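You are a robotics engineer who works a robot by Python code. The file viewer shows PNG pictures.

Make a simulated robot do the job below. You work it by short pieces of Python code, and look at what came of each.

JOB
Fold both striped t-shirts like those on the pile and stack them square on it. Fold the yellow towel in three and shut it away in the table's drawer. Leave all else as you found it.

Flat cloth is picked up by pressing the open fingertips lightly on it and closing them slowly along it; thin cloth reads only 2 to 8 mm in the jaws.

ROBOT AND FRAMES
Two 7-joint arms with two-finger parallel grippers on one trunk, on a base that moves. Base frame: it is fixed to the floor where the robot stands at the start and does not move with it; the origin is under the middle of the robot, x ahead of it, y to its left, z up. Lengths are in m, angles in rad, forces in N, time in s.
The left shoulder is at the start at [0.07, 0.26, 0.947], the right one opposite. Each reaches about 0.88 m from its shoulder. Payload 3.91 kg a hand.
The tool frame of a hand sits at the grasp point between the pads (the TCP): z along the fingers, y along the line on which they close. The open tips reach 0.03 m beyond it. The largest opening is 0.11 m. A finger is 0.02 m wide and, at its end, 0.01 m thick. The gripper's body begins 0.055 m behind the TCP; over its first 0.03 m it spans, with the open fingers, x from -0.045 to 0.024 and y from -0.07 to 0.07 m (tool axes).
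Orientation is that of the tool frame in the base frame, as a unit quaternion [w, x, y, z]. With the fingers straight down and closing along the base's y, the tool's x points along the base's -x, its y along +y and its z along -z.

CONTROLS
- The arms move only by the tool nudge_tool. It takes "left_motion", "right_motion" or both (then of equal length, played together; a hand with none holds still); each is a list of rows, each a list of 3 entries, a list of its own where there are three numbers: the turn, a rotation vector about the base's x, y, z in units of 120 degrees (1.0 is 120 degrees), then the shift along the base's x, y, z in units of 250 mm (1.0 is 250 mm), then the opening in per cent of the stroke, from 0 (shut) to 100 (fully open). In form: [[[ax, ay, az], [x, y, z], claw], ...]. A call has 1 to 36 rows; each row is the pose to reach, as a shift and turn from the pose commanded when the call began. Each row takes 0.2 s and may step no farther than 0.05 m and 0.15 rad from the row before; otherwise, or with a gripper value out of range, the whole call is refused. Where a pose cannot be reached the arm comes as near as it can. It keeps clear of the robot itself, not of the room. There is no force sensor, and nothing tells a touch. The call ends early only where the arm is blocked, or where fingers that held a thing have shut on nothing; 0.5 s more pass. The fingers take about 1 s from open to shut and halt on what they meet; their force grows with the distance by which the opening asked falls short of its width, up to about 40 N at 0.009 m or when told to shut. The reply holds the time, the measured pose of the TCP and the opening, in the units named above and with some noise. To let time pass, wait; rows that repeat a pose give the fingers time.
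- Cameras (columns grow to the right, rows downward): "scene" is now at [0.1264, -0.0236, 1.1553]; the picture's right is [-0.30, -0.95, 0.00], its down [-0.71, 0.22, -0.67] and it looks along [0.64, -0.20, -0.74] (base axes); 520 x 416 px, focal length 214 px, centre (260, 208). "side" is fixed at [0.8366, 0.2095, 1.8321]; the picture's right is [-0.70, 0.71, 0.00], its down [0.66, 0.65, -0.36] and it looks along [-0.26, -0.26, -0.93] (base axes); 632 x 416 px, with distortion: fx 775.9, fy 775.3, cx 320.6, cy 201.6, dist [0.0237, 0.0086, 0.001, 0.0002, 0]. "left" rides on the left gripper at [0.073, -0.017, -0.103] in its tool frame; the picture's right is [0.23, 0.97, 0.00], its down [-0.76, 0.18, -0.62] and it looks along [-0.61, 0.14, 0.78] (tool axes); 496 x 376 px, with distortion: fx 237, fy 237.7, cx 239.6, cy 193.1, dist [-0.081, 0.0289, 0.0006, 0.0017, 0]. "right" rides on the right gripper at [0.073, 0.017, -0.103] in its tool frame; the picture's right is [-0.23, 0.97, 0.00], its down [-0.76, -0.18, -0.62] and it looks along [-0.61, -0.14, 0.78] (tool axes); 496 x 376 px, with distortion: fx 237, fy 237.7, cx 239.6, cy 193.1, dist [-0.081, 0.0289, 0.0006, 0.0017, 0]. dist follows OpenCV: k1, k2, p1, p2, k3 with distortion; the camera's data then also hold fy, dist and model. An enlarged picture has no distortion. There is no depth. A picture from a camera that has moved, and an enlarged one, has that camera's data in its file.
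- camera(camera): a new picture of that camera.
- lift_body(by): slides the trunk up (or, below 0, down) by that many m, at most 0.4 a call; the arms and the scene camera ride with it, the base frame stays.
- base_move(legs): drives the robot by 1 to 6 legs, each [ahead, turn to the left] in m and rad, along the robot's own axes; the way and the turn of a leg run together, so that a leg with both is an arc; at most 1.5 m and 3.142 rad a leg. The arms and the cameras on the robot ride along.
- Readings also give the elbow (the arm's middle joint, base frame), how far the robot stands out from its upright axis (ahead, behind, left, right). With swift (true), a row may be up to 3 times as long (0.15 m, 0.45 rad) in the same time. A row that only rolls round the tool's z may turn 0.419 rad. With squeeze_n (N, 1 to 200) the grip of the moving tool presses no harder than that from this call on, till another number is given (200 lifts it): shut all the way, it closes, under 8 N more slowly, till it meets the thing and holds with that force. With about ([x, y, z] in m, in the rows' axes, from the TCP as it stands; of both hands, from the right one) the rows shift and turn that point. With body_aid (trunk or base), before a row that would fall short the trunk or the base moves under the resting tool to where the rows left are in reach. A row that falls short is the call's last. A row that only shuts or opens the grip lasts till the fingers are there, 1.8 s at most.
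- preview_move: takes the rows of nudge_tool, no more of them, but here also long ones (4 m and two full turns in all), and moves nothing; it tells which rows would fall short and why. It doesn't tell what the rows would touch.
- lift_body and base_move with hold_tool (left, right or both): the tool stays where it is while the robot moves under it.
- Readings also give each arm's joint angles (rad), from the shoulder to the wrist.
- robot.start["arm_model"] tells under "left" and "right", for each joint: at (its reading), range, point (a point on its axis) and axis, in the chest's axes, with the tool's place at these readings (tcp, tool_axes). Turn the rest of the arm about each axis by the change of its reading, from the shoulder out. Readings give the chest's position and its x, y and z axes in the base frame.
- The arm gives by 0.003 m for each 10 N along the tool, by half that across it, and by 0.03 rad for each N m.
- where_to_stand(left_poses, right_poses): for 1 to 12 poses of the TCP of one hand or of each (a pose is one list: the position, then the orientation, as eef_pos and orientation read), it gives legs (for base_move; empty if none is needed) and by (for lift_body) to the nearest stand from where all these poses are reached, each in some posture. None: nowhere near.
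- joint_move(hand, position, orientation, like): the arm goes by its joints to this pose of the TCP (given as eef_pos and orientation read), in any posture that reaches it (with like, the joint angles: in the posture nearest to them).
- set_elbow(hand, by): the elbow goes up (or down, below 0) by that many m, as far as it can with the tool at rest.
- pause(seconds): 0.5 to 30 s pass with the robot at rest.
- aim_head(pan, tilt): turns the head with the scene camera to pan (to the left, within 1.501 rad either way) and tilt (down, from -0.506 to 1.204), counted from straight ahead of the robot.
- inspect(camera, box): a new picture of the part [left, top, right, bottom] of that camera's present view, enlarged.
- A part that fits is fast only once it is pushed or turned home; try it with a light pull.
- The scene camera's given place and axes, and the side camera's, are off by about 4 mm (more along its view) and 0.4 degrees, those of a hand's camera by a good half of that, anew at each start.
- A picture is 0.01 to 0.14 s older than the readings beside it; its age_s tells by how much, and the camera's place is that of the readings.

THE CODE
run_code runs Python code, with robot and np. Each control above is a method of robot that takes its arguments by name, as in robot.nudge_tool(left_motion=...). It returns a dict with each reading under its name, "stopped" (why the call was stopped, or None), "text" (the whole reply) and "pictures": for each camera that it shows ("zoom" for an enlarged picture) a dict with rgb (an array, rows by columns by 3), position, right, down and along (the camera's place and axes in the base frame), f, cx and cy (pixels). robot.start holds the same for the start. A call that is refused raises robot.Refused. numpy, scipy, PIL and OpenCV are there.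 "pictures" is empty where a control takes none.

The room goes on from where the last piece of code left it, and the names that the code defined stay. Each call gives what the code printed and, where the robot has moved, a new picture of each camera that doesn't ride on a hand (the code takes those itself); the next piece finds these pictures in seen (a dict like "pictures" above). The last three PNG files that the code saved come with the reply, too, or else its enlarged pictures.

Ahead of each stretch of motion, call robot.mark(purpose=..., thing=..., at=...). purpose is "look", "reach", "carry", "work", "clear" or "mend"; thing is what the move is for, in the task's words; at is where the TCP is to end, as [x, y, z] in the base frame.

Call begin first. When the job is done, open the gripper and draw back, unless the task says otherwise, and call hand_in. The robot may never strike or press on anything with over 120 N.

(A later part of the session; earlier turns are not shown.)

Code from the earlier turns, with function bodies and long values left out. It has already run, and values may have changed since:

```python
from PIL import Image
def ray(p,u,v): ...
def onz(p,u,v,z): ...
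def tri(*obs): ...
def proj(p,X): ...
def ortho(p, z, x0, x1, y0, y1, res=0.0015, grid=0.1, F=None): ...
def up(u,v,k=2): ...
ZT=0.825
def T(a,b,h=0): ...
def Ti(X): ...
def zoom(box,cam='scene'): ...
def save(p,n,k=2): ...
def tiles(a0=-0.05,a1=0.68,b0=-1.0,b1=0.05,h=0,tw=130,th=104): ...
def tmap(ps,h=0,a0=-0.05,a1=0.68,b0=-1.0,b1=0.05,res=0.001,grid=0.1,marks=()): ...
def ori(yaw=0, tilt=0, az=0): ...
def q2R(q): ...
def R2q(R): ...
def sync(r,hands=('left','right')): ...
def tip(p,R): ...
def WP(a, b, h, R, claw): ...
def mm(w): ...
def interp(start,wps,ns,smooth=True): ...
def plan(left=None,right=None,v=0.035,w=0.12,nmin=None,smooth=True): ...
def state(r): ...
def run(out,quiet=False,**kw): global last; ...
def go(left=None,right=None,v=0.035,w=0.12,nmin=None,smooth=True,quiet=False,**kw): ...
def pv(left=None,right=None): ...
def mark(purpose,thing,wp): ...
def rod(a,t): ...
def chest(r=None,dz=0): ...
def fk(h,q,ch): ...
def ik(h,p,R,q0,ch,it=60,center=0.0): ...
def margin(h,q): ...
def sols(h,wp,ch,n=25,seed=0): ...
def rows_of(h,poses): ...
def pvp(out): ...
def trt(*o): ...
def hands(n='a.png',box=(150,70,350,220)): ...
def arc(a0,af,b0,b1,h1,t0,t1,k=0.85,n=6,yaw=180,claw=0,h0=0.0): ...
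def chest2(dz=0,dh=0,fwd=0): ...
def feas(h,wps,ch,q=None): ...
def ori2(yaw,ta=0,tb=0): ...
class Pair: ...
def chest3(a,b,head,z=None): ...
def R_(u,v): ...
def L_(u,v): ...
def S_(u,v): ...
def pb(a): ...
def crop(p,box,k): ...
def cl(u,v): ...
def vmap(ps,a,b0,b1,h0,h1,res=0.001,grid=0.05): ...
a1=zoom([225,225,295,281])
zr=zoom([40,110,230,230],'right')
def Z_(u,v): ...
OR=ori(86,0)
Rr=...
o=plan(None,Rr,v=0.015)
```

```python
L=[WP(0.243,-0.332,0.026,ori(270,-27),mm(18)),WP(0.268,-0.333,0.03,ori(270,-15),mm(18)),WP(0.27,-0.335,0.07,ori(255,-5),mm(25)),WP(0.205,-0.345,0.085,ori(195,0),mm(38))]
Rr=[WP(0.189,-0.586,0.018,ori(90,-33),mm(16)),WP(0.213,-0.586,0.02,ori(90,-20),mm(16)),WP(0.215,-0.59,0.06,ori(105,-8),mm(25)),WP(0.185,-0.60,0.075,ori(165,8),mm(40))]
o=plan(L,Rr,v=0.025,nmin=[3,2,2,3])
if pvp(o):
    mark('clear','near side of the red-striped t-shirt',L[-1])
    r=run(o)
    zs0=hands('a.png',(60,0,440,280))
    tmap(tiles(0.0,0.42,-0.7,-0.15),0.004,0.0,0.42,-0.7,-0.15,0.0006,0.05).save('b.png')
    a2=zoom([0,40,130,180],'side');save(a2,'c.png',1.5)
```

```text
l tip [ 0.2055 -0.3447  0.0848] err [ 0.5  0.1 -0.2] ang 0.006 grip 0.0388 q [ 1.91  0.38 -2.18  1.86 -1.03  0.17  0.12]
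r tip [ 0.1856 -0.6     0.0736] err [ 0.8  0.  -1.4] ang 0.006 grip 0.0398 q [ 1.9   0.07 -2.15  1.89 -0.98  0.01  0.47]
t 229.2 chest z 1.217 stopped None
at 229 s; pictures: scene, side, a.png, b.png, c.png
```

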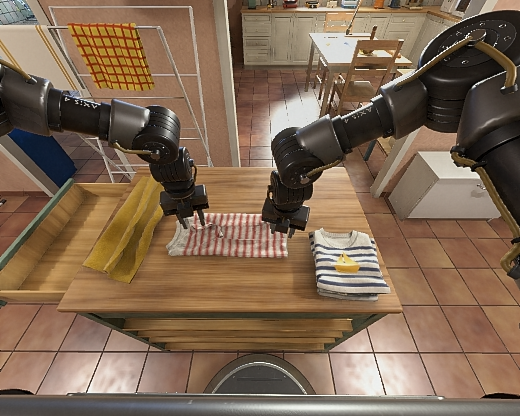

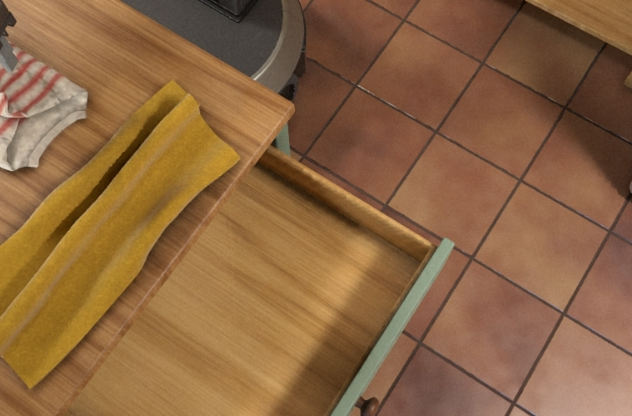

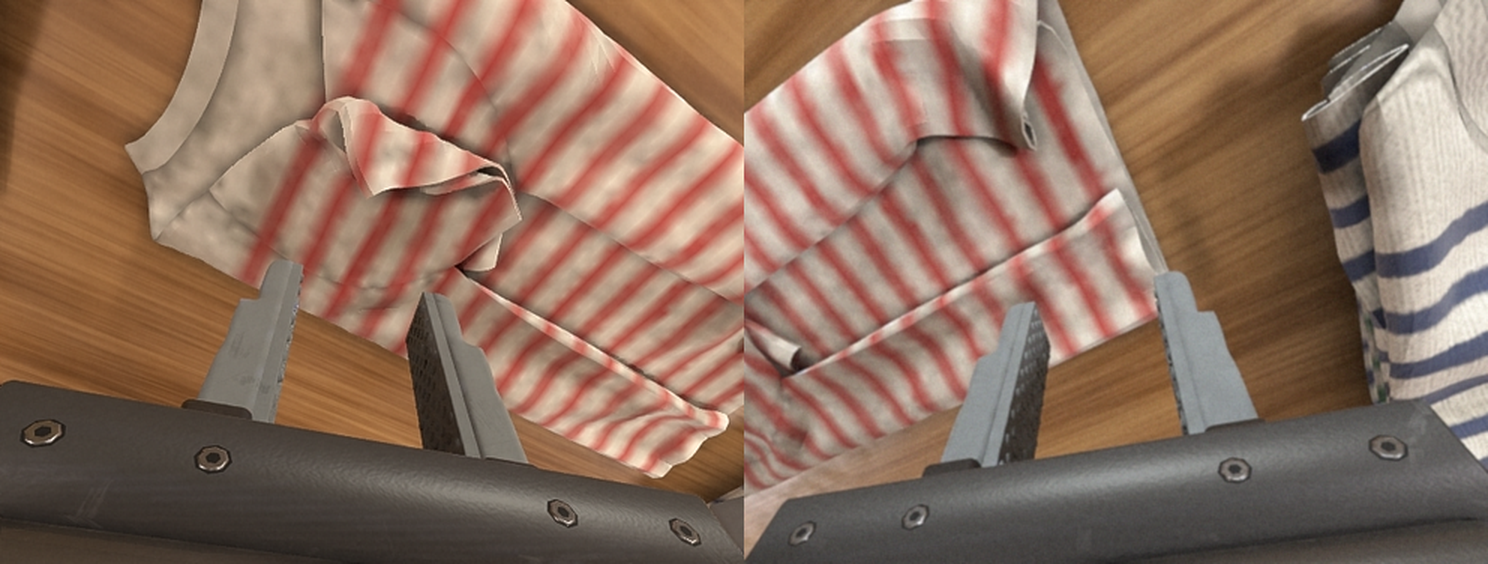

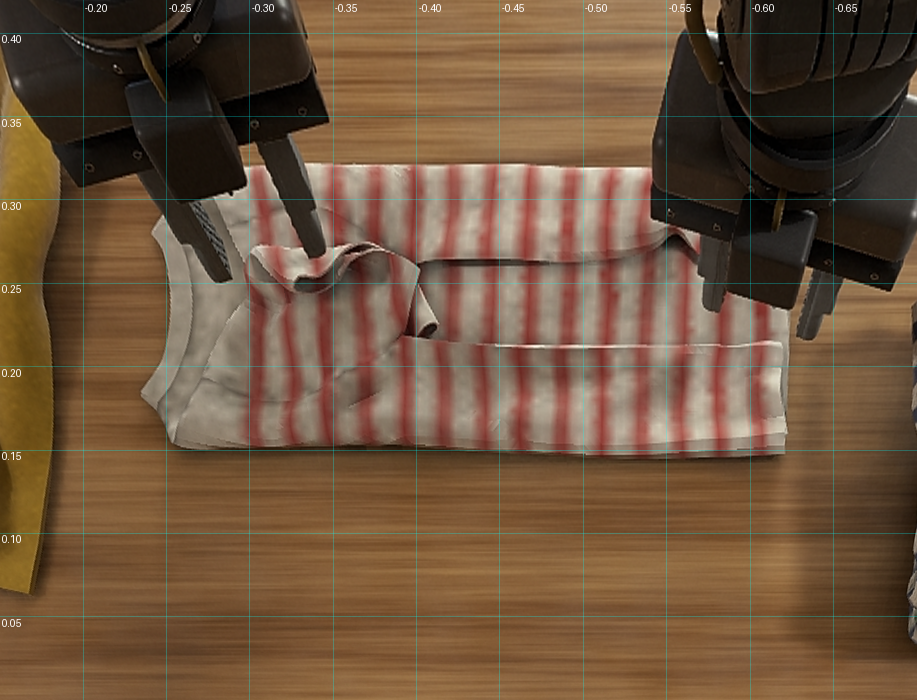

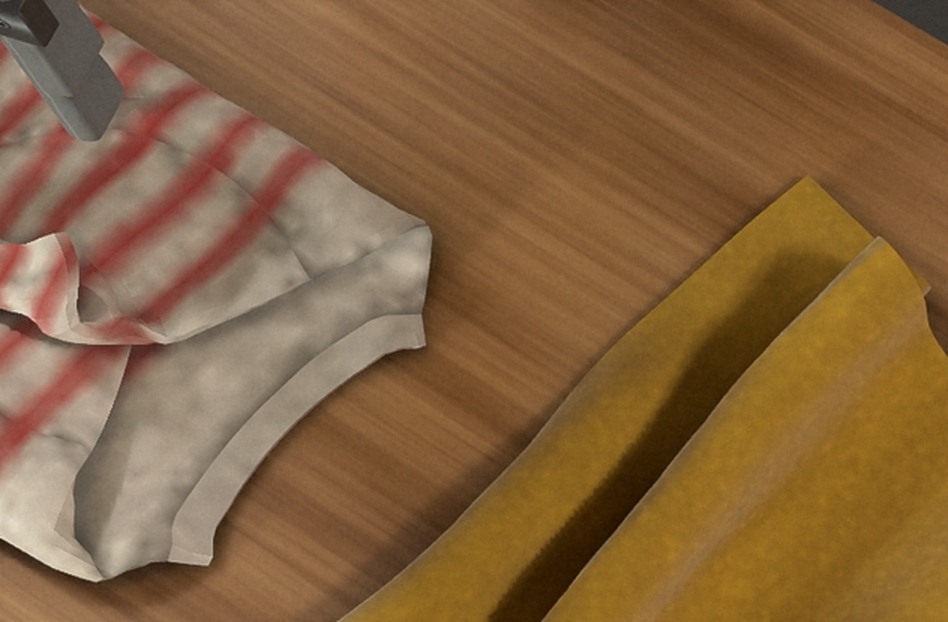

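```python
c=mm(29);O=ori(180,0)
L=[WP(0.193,-0.352,0.04,ori(184,0),c),WP(0.195,-0.352,0.015,O,c),WP(0.25,-0.352,0.014,O,c),WP(0.298,-0.352,0.014,O,c),WP(0.31,-0.37,0.07,O,mm(36))]
o=plan(L,None,v=[0.025,0.015,0.017,0.017,0.03])
if pvp(o):
    mark('work','smooth the near sleeve',L[3])
    r=run(o)
    zs0=hands('a.png',(60,0,440,280))
    tmap(tiles(0.0,0.42,-0.7,-0.15),0.004,0.0,0.42,-0.7,-0.15,0.0006,0.05).save('b.png')
    tmap(zs0[1],0.004,0.12,0.34,-0.68,-0.46,0.0004,0.02).save('c.png')
for dh in (0,-6,-12):
    ch=chest2(0,dh);print(dh,'L',feas('left',[WP(0.29,-0.595,0,ori(180,t),0) for t in (-6,-3,0)]+[WP(0.29,-0.46,0.13,ori(180,-3),0)],ch),' R',feas('right',[WP(0.175,-0.595,0,ori(180,18),0),WP(0.175,-0.46,0.13,ori(180,18),0),WP(0.175,-0.43,0.13,ori(180,18),0)],ch))
for dh in (10,15,20):
    ch=chest2(0,dh);print(dh,'L',feas('left',[WP(0.29,-0.46,0.13,ori(180,-3),0),WP(0.29,-0.43,0.13,ori(180,-3),0),WP(0.29,-0.29,0.03,ori(180,10,-110),0),WP(0.30,-0.41,0,ori2(180,-5,7),0)],ch),' R',feas('right',[WP(0.175,-0.29,0.03,ori(180,20,15),0),WP(0.175,-0.29,0.03,ori(180,22,35),0)],ch))
```

```text
l tip [ 0.3105 -0.3697  0.0698] err [ 0.4  0.2 -0.2] ang 0.006 grip 0.0367 q [ 1.77  0.2  -2.15  1.29 -1.11  0.33 -0.46]
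r tip [ 0.1858 -0.6     0.0735] err [ 1.   0.  -1.5] ang 0.006 grip 0.0398 q [ 1.89  0.06 -2.15  1.89 -0.98  0.01  0.47]
t 232.7 chest z 1.219 stopped None
0 L X0.013 X0.008 j2:0.00(q7 -0.4) j5:0.34(q7 -0.3)  R j5:0.34(q7 0.3) j2:0.13(q7 0.4) j2:0.06(q7 0.4)
-6 L j2:0.14(q7 -0.4) j2:0.18(q7 -0.3) j2:0.22(q7 -0.3) j5:0.34(q7 -0.2)  R j5:0.33(q7 0.2) j2:0.03(q7 0.3) X0.001
-12 L j5:0.34(q7 -0.3) j5:0.34(q7 -0.2) j5:0.34(q7 -0.2) j5:0.34(q7 -0.2)  R j2:0.26(q7 0.1) X0.008 X0.030
10 L j2:0.10(q7 -0.5) j2:0.18(q7 -0.5) j5:0.40(q7 -0.8) X0.002  R X0.002 j2:0.08(q7 0.2)
15 L X0.022 j2:0.01(q7 -0.5) j2:0.38(q7 -0.9) X0.030  R j2:0.05(q7 0.4) j2:0.17(q7 0.3)
20 L X0.058 X0.047 j3:0.16(q7 -0.8) X0.063  R j2:0.14(q7 0.5) j2:0.25(q7 0.5)
at 233 s; pictures: scene, side, a.png, b.png, c.png
```

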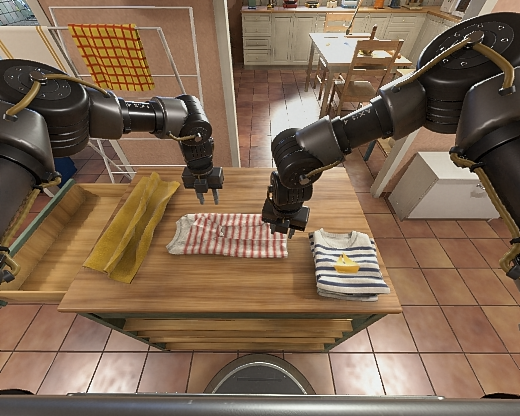

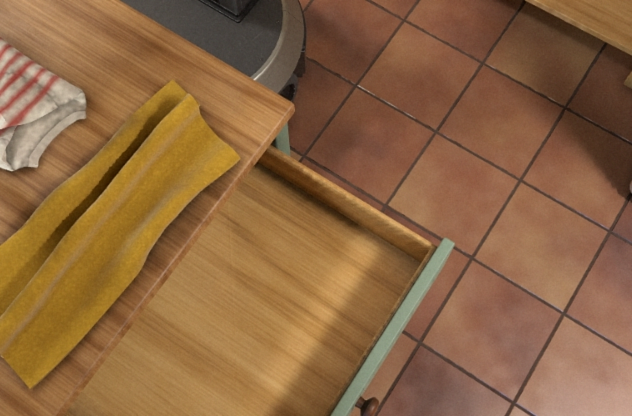

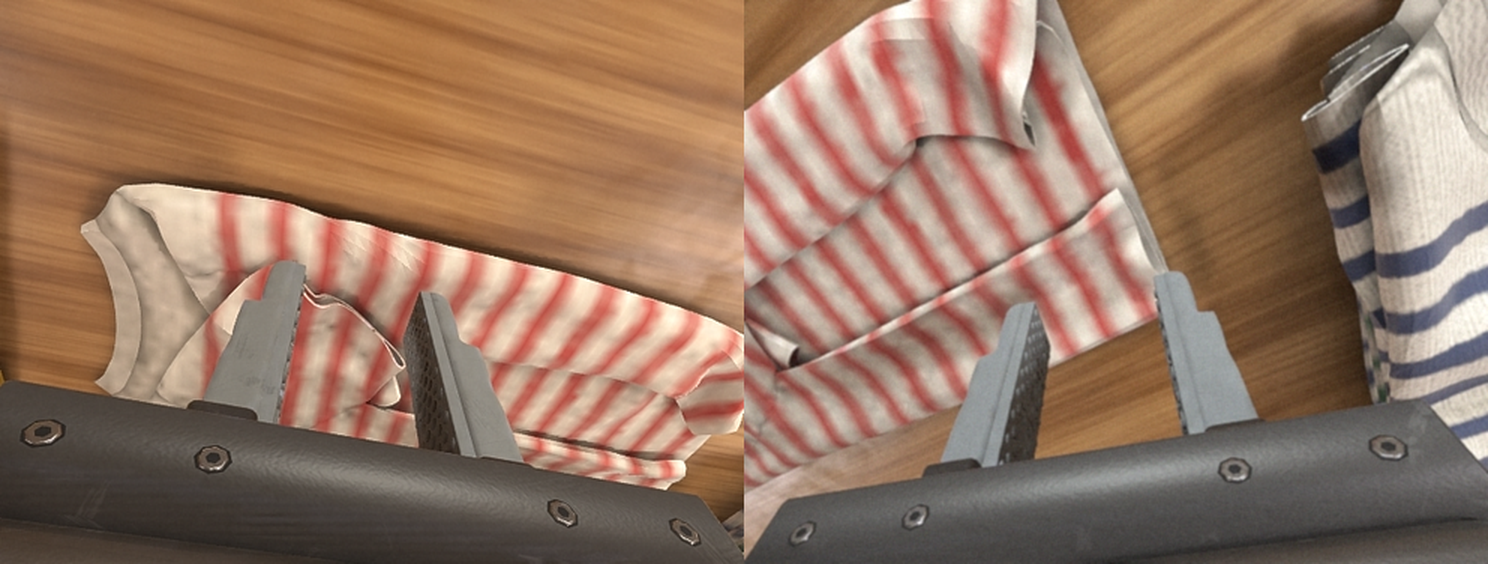

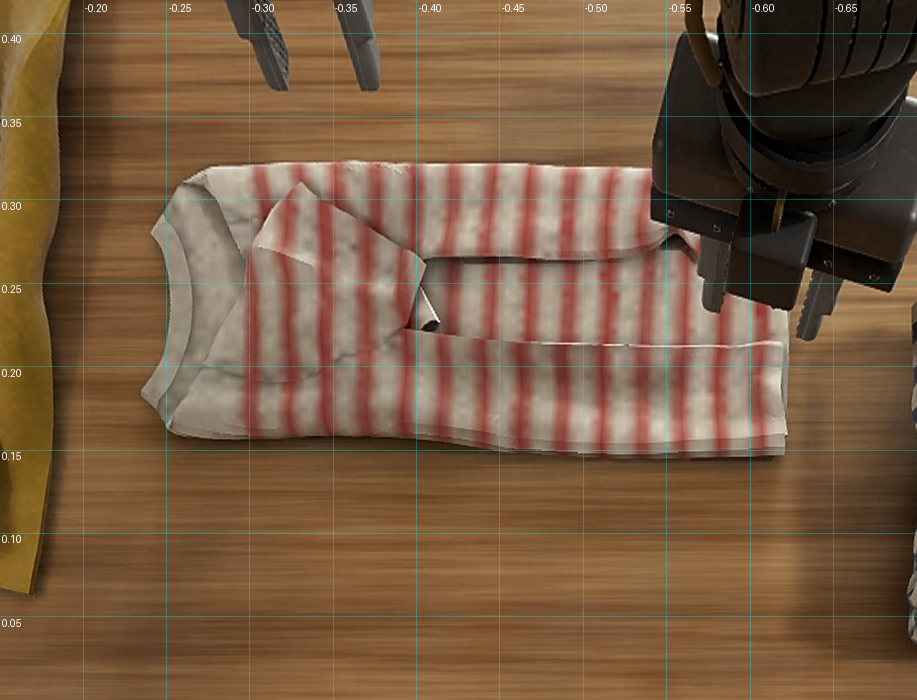

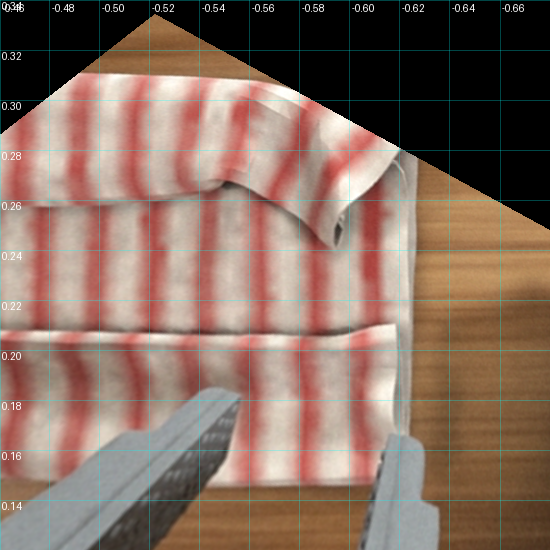

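```python
OLh=ori(180,-4);ORh=ori(180,20);c=mm(38)
mark('reach','hem of the red-striped t-shirt',WP(0.287,-0.594,-0.0025,OLh,c))
r=robot.base_move(legs=[[0,np.radians(-5)]]);last=r;sync(r);print(state(r))
L=[WP(0.30,-0.52,0.065,ori(180,-3),c),WP(0.287,-0.594,0.035,OLh,c)]
Rr=[WP(0.175,-0.61,0.055,ori(176,17),c),WP(0.171,-0.594,0.035,ORh,c)]
o=plan(L,Rr,v=0.03)
if pvp(o):
    r=run(o)
    zs0=hands('a.png',(60,0,440,280))
    Image.fromarray(np.hstack([np.array(tmap(p,0.002,0.12,0.34,-0.68,-0.5,0.0004,0.02)) for p in zs0])).save('b.png')
```

```text
l tip [ 0.3229 -0.4236  0.0703] err [0. 0. 0.] ang 0.000 grip 0.0367 q [ 1.77  0.2  -2.15  1.29 -1.11  0.33 -0.46]
r tip [ 0.1791 -0.6415  0.0743] err [0. 0. 0.] ang 0.000 grip 0.0398 q [ 1.89  0.06 -2.15  1.88 -0.98  0.01  0.47]
t 234.3 chest z 1.219 stopped None
l tip [ 0.2865 -0.5953  0.0354] err [-0.4 -1.4  0.4] ang 0.003 grip 0.0367 q [ 1.63 -0.24 -2.15  0.85 -1.17  0.49 -0.34]
r tip [ 0.1712 -0.5949  0.0349] err [ 0.  -0.9 -0.2] ang 0.005 grip 0.0367 q [ 1.82 -0.12 -2.21  1.93 -0.98 -0.32  0.34]
t 236.2 chest z 1.219 stopped None
at 236 s; pictures: scene, side, a.png, b.png
```

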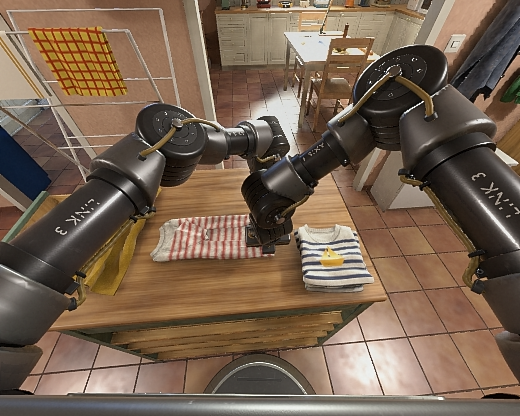

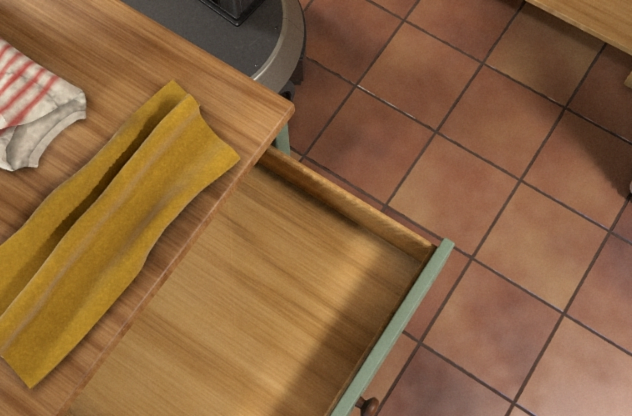

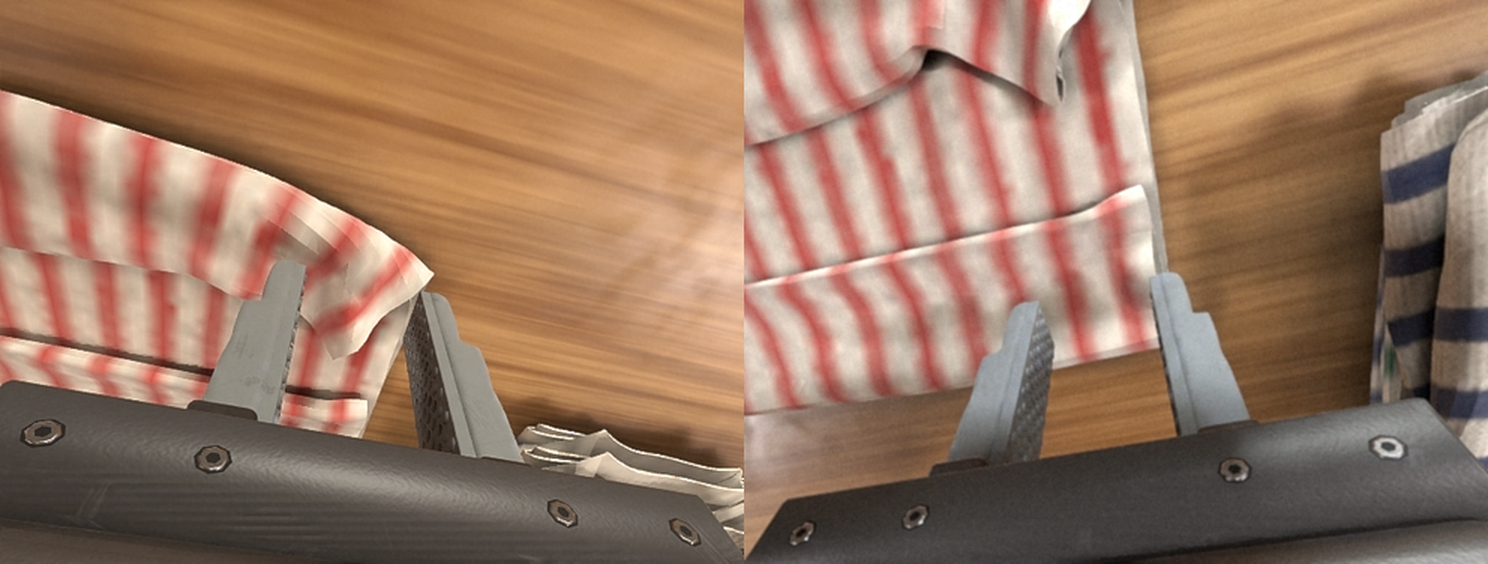

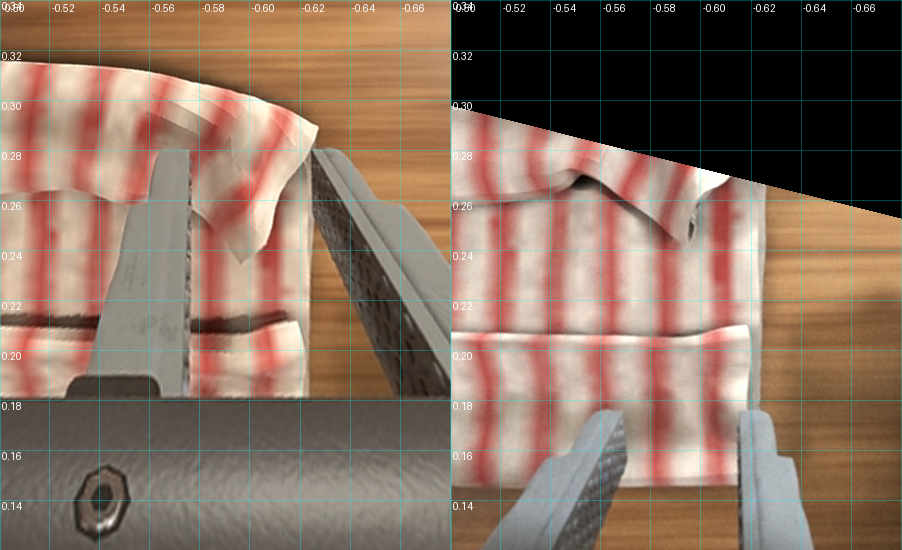

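```python
r=go([WP(0.286,-0.593,-0.003,OLh,c)],[WP(0.172,-0.592,-0.001,ORh,c)],v=0.012)
r=go([WP(0.286,-0.582,-0.003,OLh,0)]*2,[WP(0.172,-0.581,-0.001,ORh,0)]*2,nmin=[10,2],smooth=False)
zs0=hands('b.png')
if min(r['left_grip_width'],r['right_grip_width'])>0.0025:
    L=[WP(0.29,-0.567,0.05,OLh,0)];Rr=[WP(0.171,-0.567,0.05,ORh,0)]
    mark('work','fold the red-striped t-shirt in half',L[-1])
    r=go(L,Rr,v=0.015)
zs0=hands('a.png',(80,20,420,280))
```

```text
l tip [ 0.2855 -0.5937 -0.0002] err [-0.7 -0.9  2.8] ang 0.009 grip 0.0367 q [ 1.57 -0.26 -2.19  0.79 -1.13  0.47 -0.35]
r tip [ 0.1714 -0.5934  0.0019] err [-0.8 -1.4  2.8] ang 0.007 grip 0.0371 q [ 1.72 -0.12 -2.21  1.87 -1.01 -0.38  0.3 ]
t 237.6 chest z 1.218 stopped None
l tip [ 0.2851 -0.5841  0.0001] err [-0.8 -2.1  3.1] ang 0.003 grip 0.0044 q [ 1.57 -0.22 -2.17  0.83 -1.13  0.46 -0.35]
r tip [ 0.1714 -0.5832  0.002 ] err [-0.9 -2.   2.9] ang 0.012 grip 0.0065 q [ 1.69 -0.13 -2.17  1.84 -1.05 -0.38  0.3 ]
t 240.2 chest z 1.219 stopped None
l tip [ 0.2896 -0.5677  0.0507] err [-0.2 -0.7  0.7] ang 0.005 grip 0.0044 q [ 1.67 -0.15 -2.1   0.96 -1.19  0.46 -0.34]
r tip [ 0.1711 -0.5679  0.0501] err [-0.1 -0.8  0. ] ang 0.008 grip 0.0061 q [ 1.79 -0.14 -2.09  1.88 -1.11 -0.29  0.35]
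t 241.4 chest z 1.219 stopped None
at 241 s; pictures: scene, side, b.png, a.png
```

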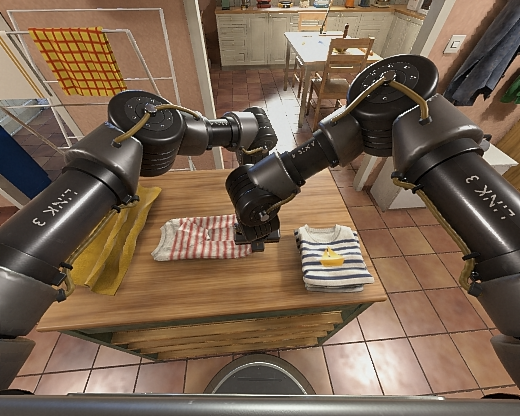

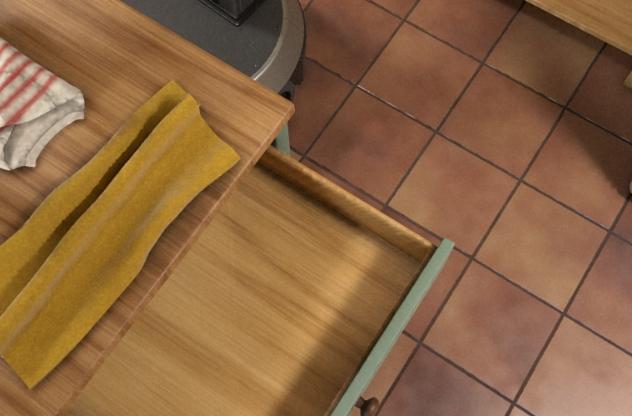

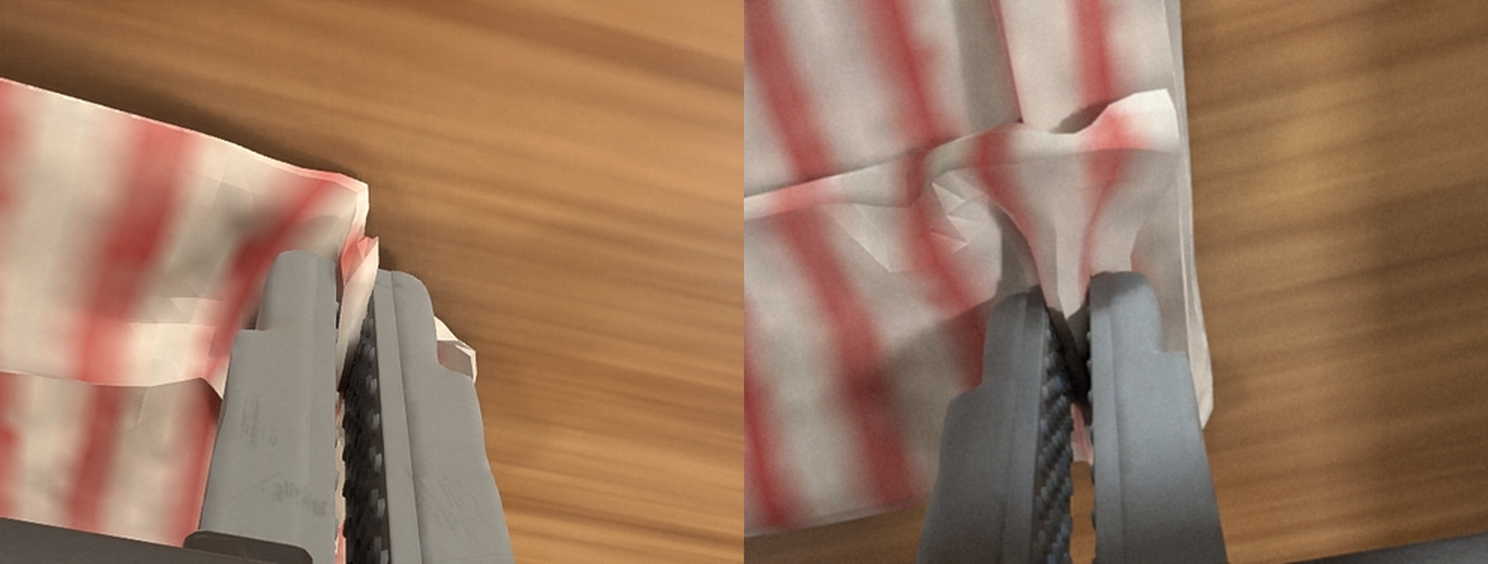

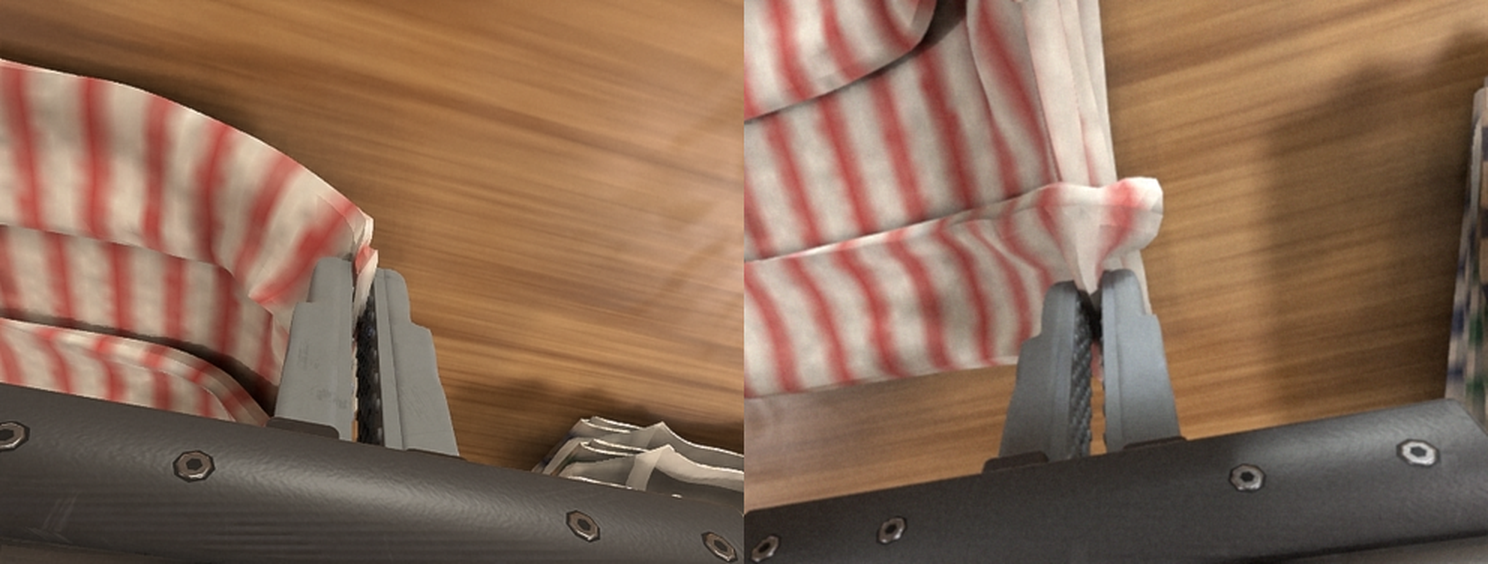

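```python
L=[WP(0.292,-0.53,0.098,OLh,0),WP(0.293,-0.455,0.13,OLh,0)];Rr=[WP(0.171,-0.53,0.098,ori(180,20,8),0),WP(0.171,-0.455,0.13,ori(180,20,15),0)]
o=plan(L,Rr,v=0.025)
assert pvp(o)
mark('work','fold the red-striped t-shirt in half',WP(0.293,-0.308,0.03,OLh,0))
r=run(o)
r=robot.base_move(legs=[[0,np.radians(14)]],hold_tool='both');last=r;print(state(r));sync(r)
L=[WP(0.294,-0.38,0.112,ori(180,8,-120),0),WP(0.295,-0.328,0.07,ori(180,12,-110),0),WP(0.295,-0.308,0.032,ori(180,14,-105),0)]
Rr=[WP(0.171,-0.38,0.112,ori(180,20,20),0),WP(0.171,-0.328,0.07,ori(180,21,26),0),WP(0.171,-0.308,0.032,ori(180,21,28),0)]
o=plan(L,Rr,v=0.025)
if pvp(o):
    r=run(o)
    zs0=hands('b.png',(0,0,496,376))
    a1=zoom([185,180,285,270]);save(a1,'c.png')
    Image.fromarray(np.hstack([np.array(tmap(p,0.008,0.08,0.38,-0.5,-0.2,0.0007,0.05)) for p in (zs0[0],zs0[1],a1)])).save('a.png')
```

```text
l tip [ 0.2923 -0.4549  0.1301] err [-0.6  0.   0.1] ang 0.005 grip 0.0044 q [ 1.85  0.17 -2.05  1.33 -1.25  0.44 -0.34]
r tip [ 0.1707 -0.4552  0.13  ] err [-0.3 -0.2  0. ] ang 0.003 grip 0.0061 q [ 1.92 -0.29 -1.91  1.7  -1.13 -0.08  0.34]
t 243.8 chest z 1.220 stopped None
l tip [ 0.2924 -0.4545  0.1303] err [-0.5  0.5  0.3] ang 0.006 grip 0.0044 q [ 1.82 -0.29 -2.2   0.83 -1.24  0.7  -0.6 ]
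r tip [ 0.1708 -0.4559  0.1301] err [-0.3 -0.9  0. ] ang 0.006 grip 0.0061 q [ 1.93 -0.06 -1.95  1.96 -1.18 -0.15  0.58]
t 246.9 chest z 1.219 stopped None
l tip [ 0.2953 -0.309   0.0313] err [ 0.2 -1.1 -0.7] ang 0.008 grip 0.0044 q [ 1.64  0.18 -2.11  1.05 -1.    0.52 -0.76]
r tip [ 0.1713 -0.3082  0.0323] err [ 0.2 -0.1  0.3] ang 0.004 grip 0.0061 q [ 1.61 -0.36 -1.95  1.35 -1.13 -0.24  0.31]
t 250.0 chest z 1.219 stopped None
at 251 s; pictures: scene, side, b.png, c.png, a.png
```

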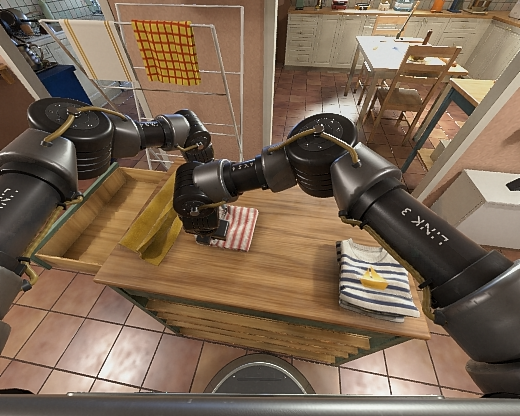

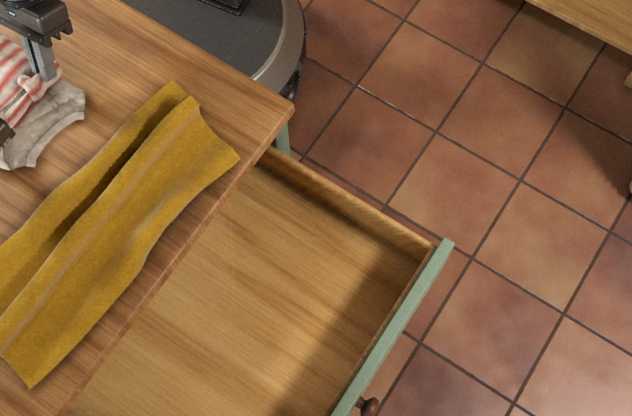

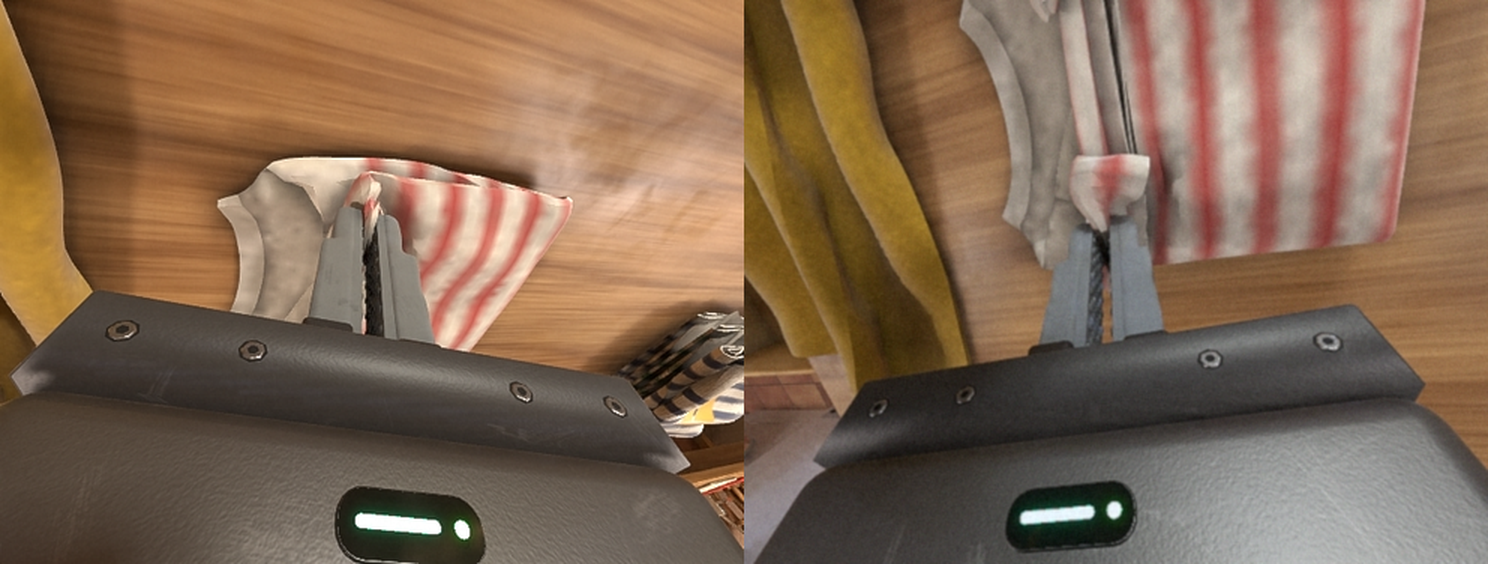

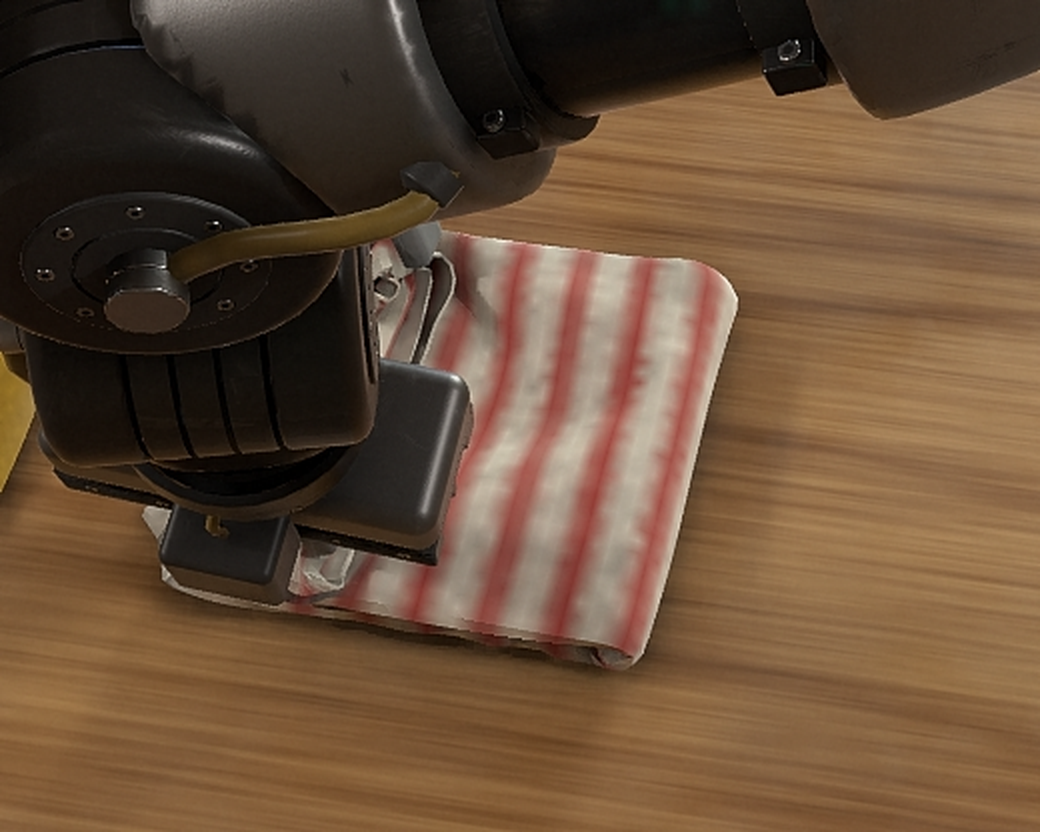

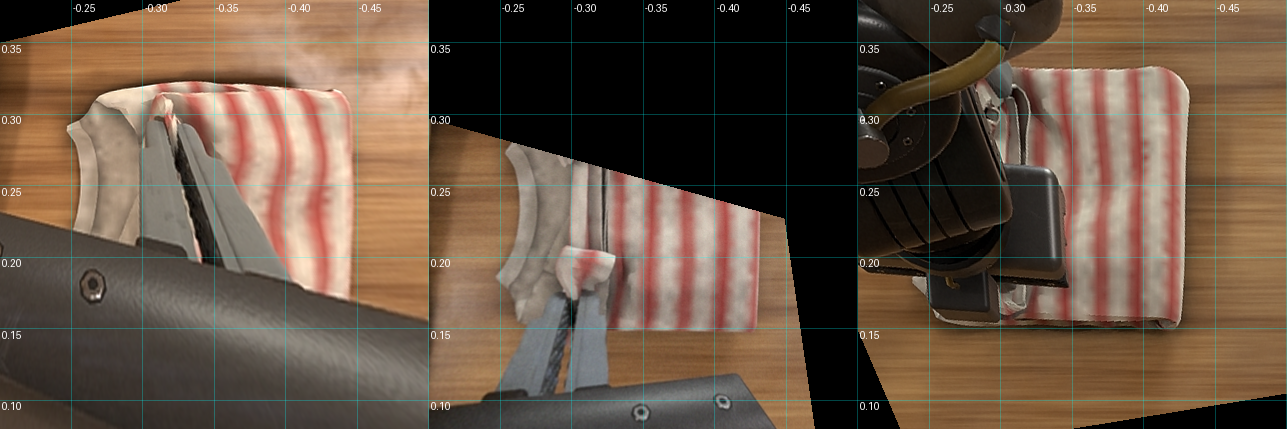

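```python
L=[WP(0.295,-0.308,0.032,ori(180,14,-105),mm(22)),WP(0.295,-0.312,0.068,ori(180,9,-110),mm(24)),WP(0.292,-0.36,0.075,ori2(180,-3,0),mm(24))]
Rr=[WP(0.171,-0.308,0.032,ori(180,21,28),mm(22)),WP(0.168,-0.315,0.068,ori(180,21,28),mm(24)),WP(0.17,-0.375,0.075,ori2(180,19,8),mm(24))]
o=plan(L,Rr,v=0.025,nmin=[3,2,3])
if pvp(o):
    mark('clear','hem of the red-striped t-shirt',L[-1])
    r=run(o)
    a2=zoom([0,20,150,190],'side');save(a2,'c.png',1.5)
    zs0=hands('a.png',(20,0,400,280))
    a1=zoom([185,180,285,270]);save(a1,'b.png')
```

```text
l tip [ 0.2924 -0.3622  0.0748] err [ 0.3 -2.1 -0.2] ang 0.006 grip 0.0224 q [ 1.74 -0.04 -2.14  1.04 -1.17  0.47 -0.62]
r tip [ 0.1707 -0.3755  0.0751] err [ 0.8 -0.6  0.1] ang 0.002 grip 0.0221 q [ 1.71 -0.2  -1.89  1.65 -1.23 -0.25  0.44]
t 261.4 chest z 1.220 stopped None
at 261 s; pictures: scene, side, c.png, a.png, b.png
```

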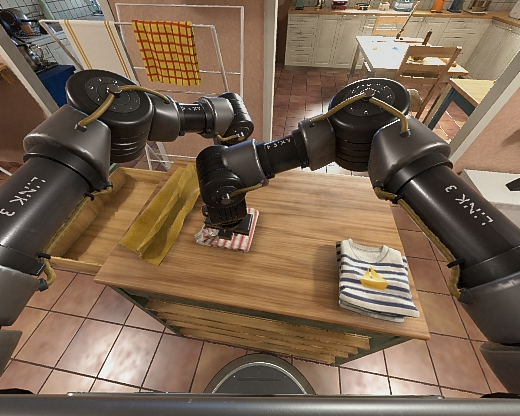

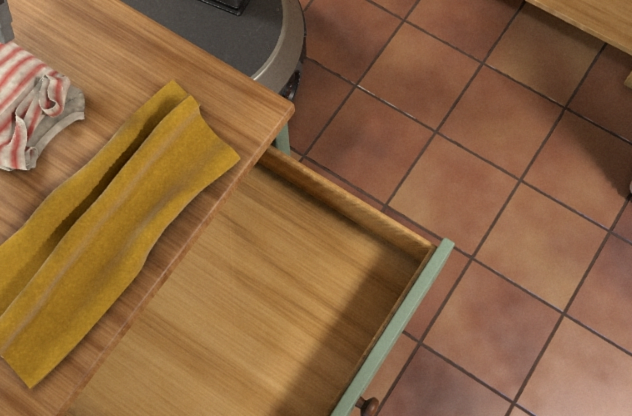

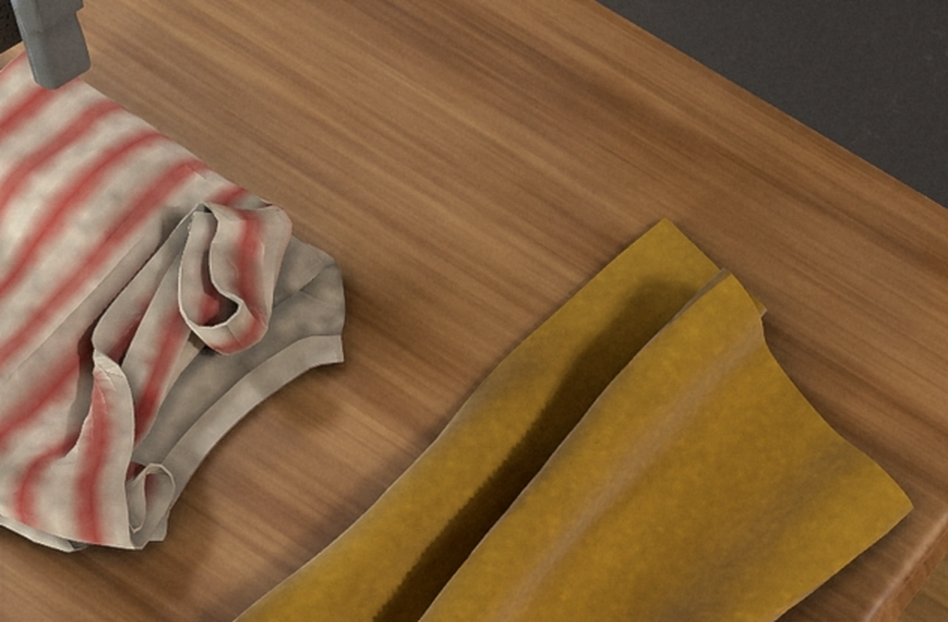

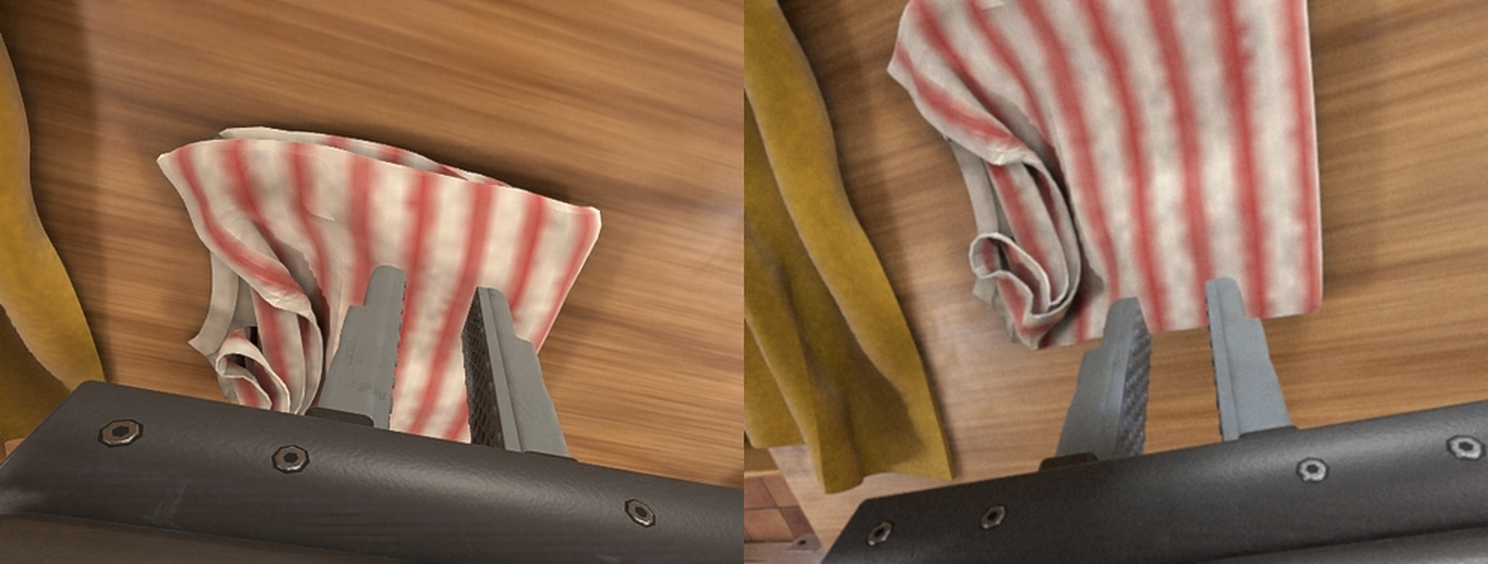

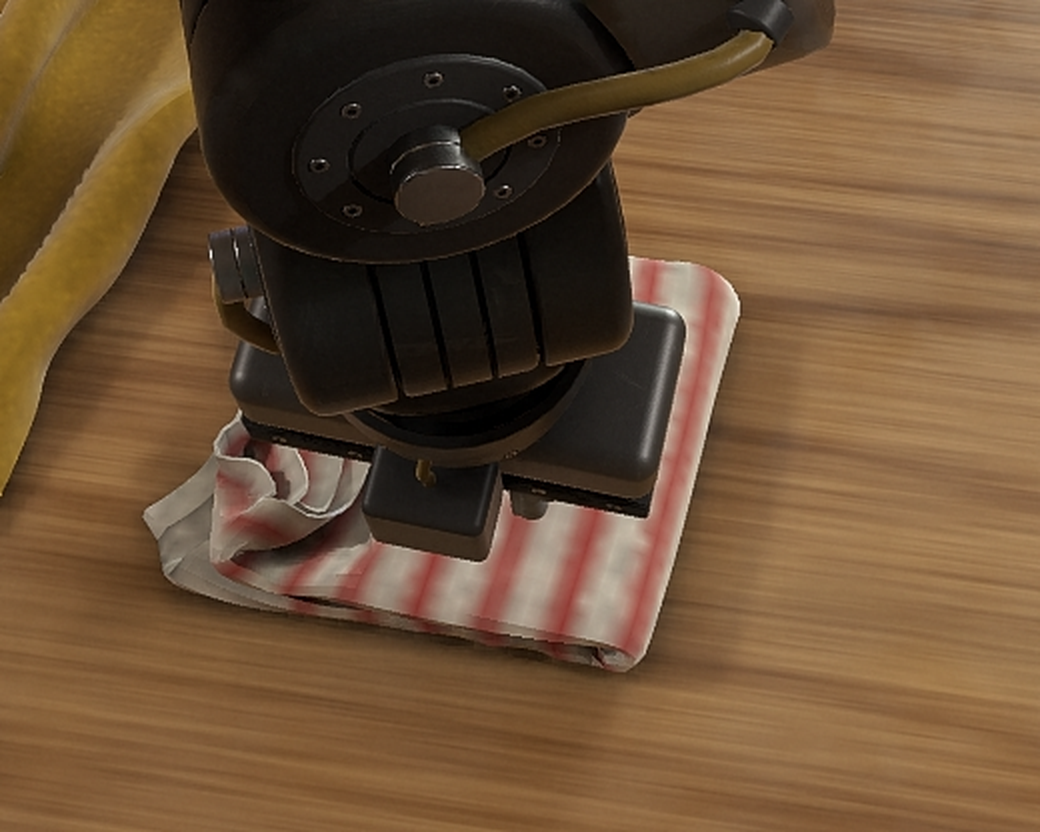

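```python
def hsweep(p1,p2,a0,a1_,b0,b1,hs):
    sc=[]
    for h in hs:
        A=np.array(tmap(p1,h,a0,a1_,b0,b1,0.001,0)).astype(float);B=np.array(tmap(p2,h,a0,a1_,b0,b1,0.001,0)).astype(float)
        ok=(A.sum(-1)>0)&(B.sum(-1)>0)
        fa=(A[...,0]/(A.sum(-1)+1))[ok];fb=(B[...,0]/(B.sum(-1)+1))[ok]
        sc.append(np.corrcoef(fa,fb)[0,1] if ok.sum()>100 else -1)
    i=int(np.argmax(sc));return round(float(hs[i]),4),round(float(sc[i]),2)
hs=np.arange(-0.002,0.034,0.001)
print(hsweep(a2,zs0[1],0.18,0.22,-0.375,-0.335,hs),hsweep(a2,zs0[1],0.2,0.24,-0.39,-0.35,hs),hsweep(zs0[0],zs0[1],0.245,0.28,-0.36,-0.33,hs))
print(trt((a2,*up(225,352,1.5)),(zs0[1],*up(975-744,240,1.5)),(a1,*up(215,440))))
print(trt((a2,*up(205,205,1.5)),(a1,*up(325,517))))
Image.fromarray(np.hstack([np.array(tmap(p,0.016,0.1,0.36,-0.47,-0.21,0.0006,0.05)) for p in (zs0[0],zs0[1],a2)])).save('a.png')
```

```text
(-0.002, 0.86) (0.021, 0.58) (0.017, 0.82)
(array([ 0.2126, -0.2622,  0.0169]), array([3.4, 4.6, 5.7]))
(array([ 0.1757, -0.3086,  0.0306]), array([3.6, 3.6]))
at 261 s; pictures: a.png
```

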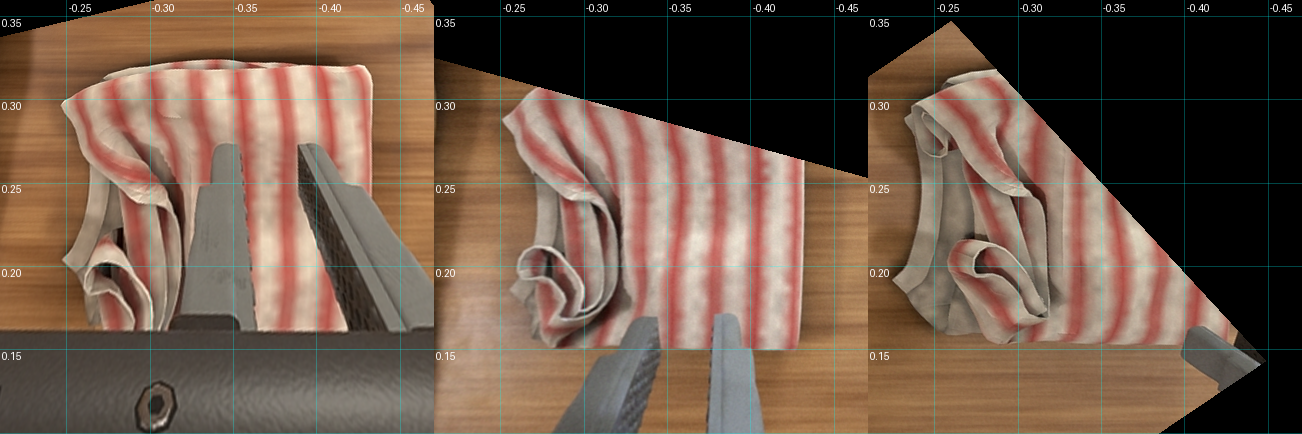

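```python
OLp=ori2(180,-3,6);ORp=ori2(180,19,8);c=mm(12)
L=[WP(0.296,-0.417,0.045,OLp,mm(50)),WP(0.296,-0.419,0.002,OLp,mm(50))]+[WP(0.296,-0.419,0.001,OLp,mm(50))]*4
Rr=[WP(0.18,-0.348,0.05,ori2(180,20,12),c),WP(0.186,-0.342,0.027,ori2(180,20,14),c),WP(0.188,-0.30,0.025,ori2(180,19,17),c),WP(0.188,-0.255,0.022,ori2(180,18,22),c),WP(0.18,-0.262,0.07,ori2(180,18,20),mm(25)),WP(0.17,-0.38,0.07,ORp,mm(50))]
o=plan(L,Rr,v=[0.025,0.013,0.017,0.017,0.025,0.03])
if pvp(o):
    mark('work','smooth the hem of the red-striped t-shirt',Rr[3])
    r=run(o)
    a2=zoom([0,20,150,190],'side');save(a2,'c.png',1.5)
    zs0=hands('a.png',(20,0,400,280))
```

```text
19 left hand would fall short: row 2, 3, 4, 5, 6, 7, 8, 9 (row 2: the arm would meet the other arm; short by 0.009 m and 0.017 rad; the last pose is in reach with the trunk moved by -0.1 m; with body_aid the robot looks for a place from which the rows are in reach)
right hand would fall short: row 8, 9 (row 8: the arm would meet the other arm; short by 0.009 m and 0.017 rad; another posture of the arm reaches the last pose; with body_aid the robot looks for a place from which the rows are in reach)
at 261 s; pictures: scene, side
```

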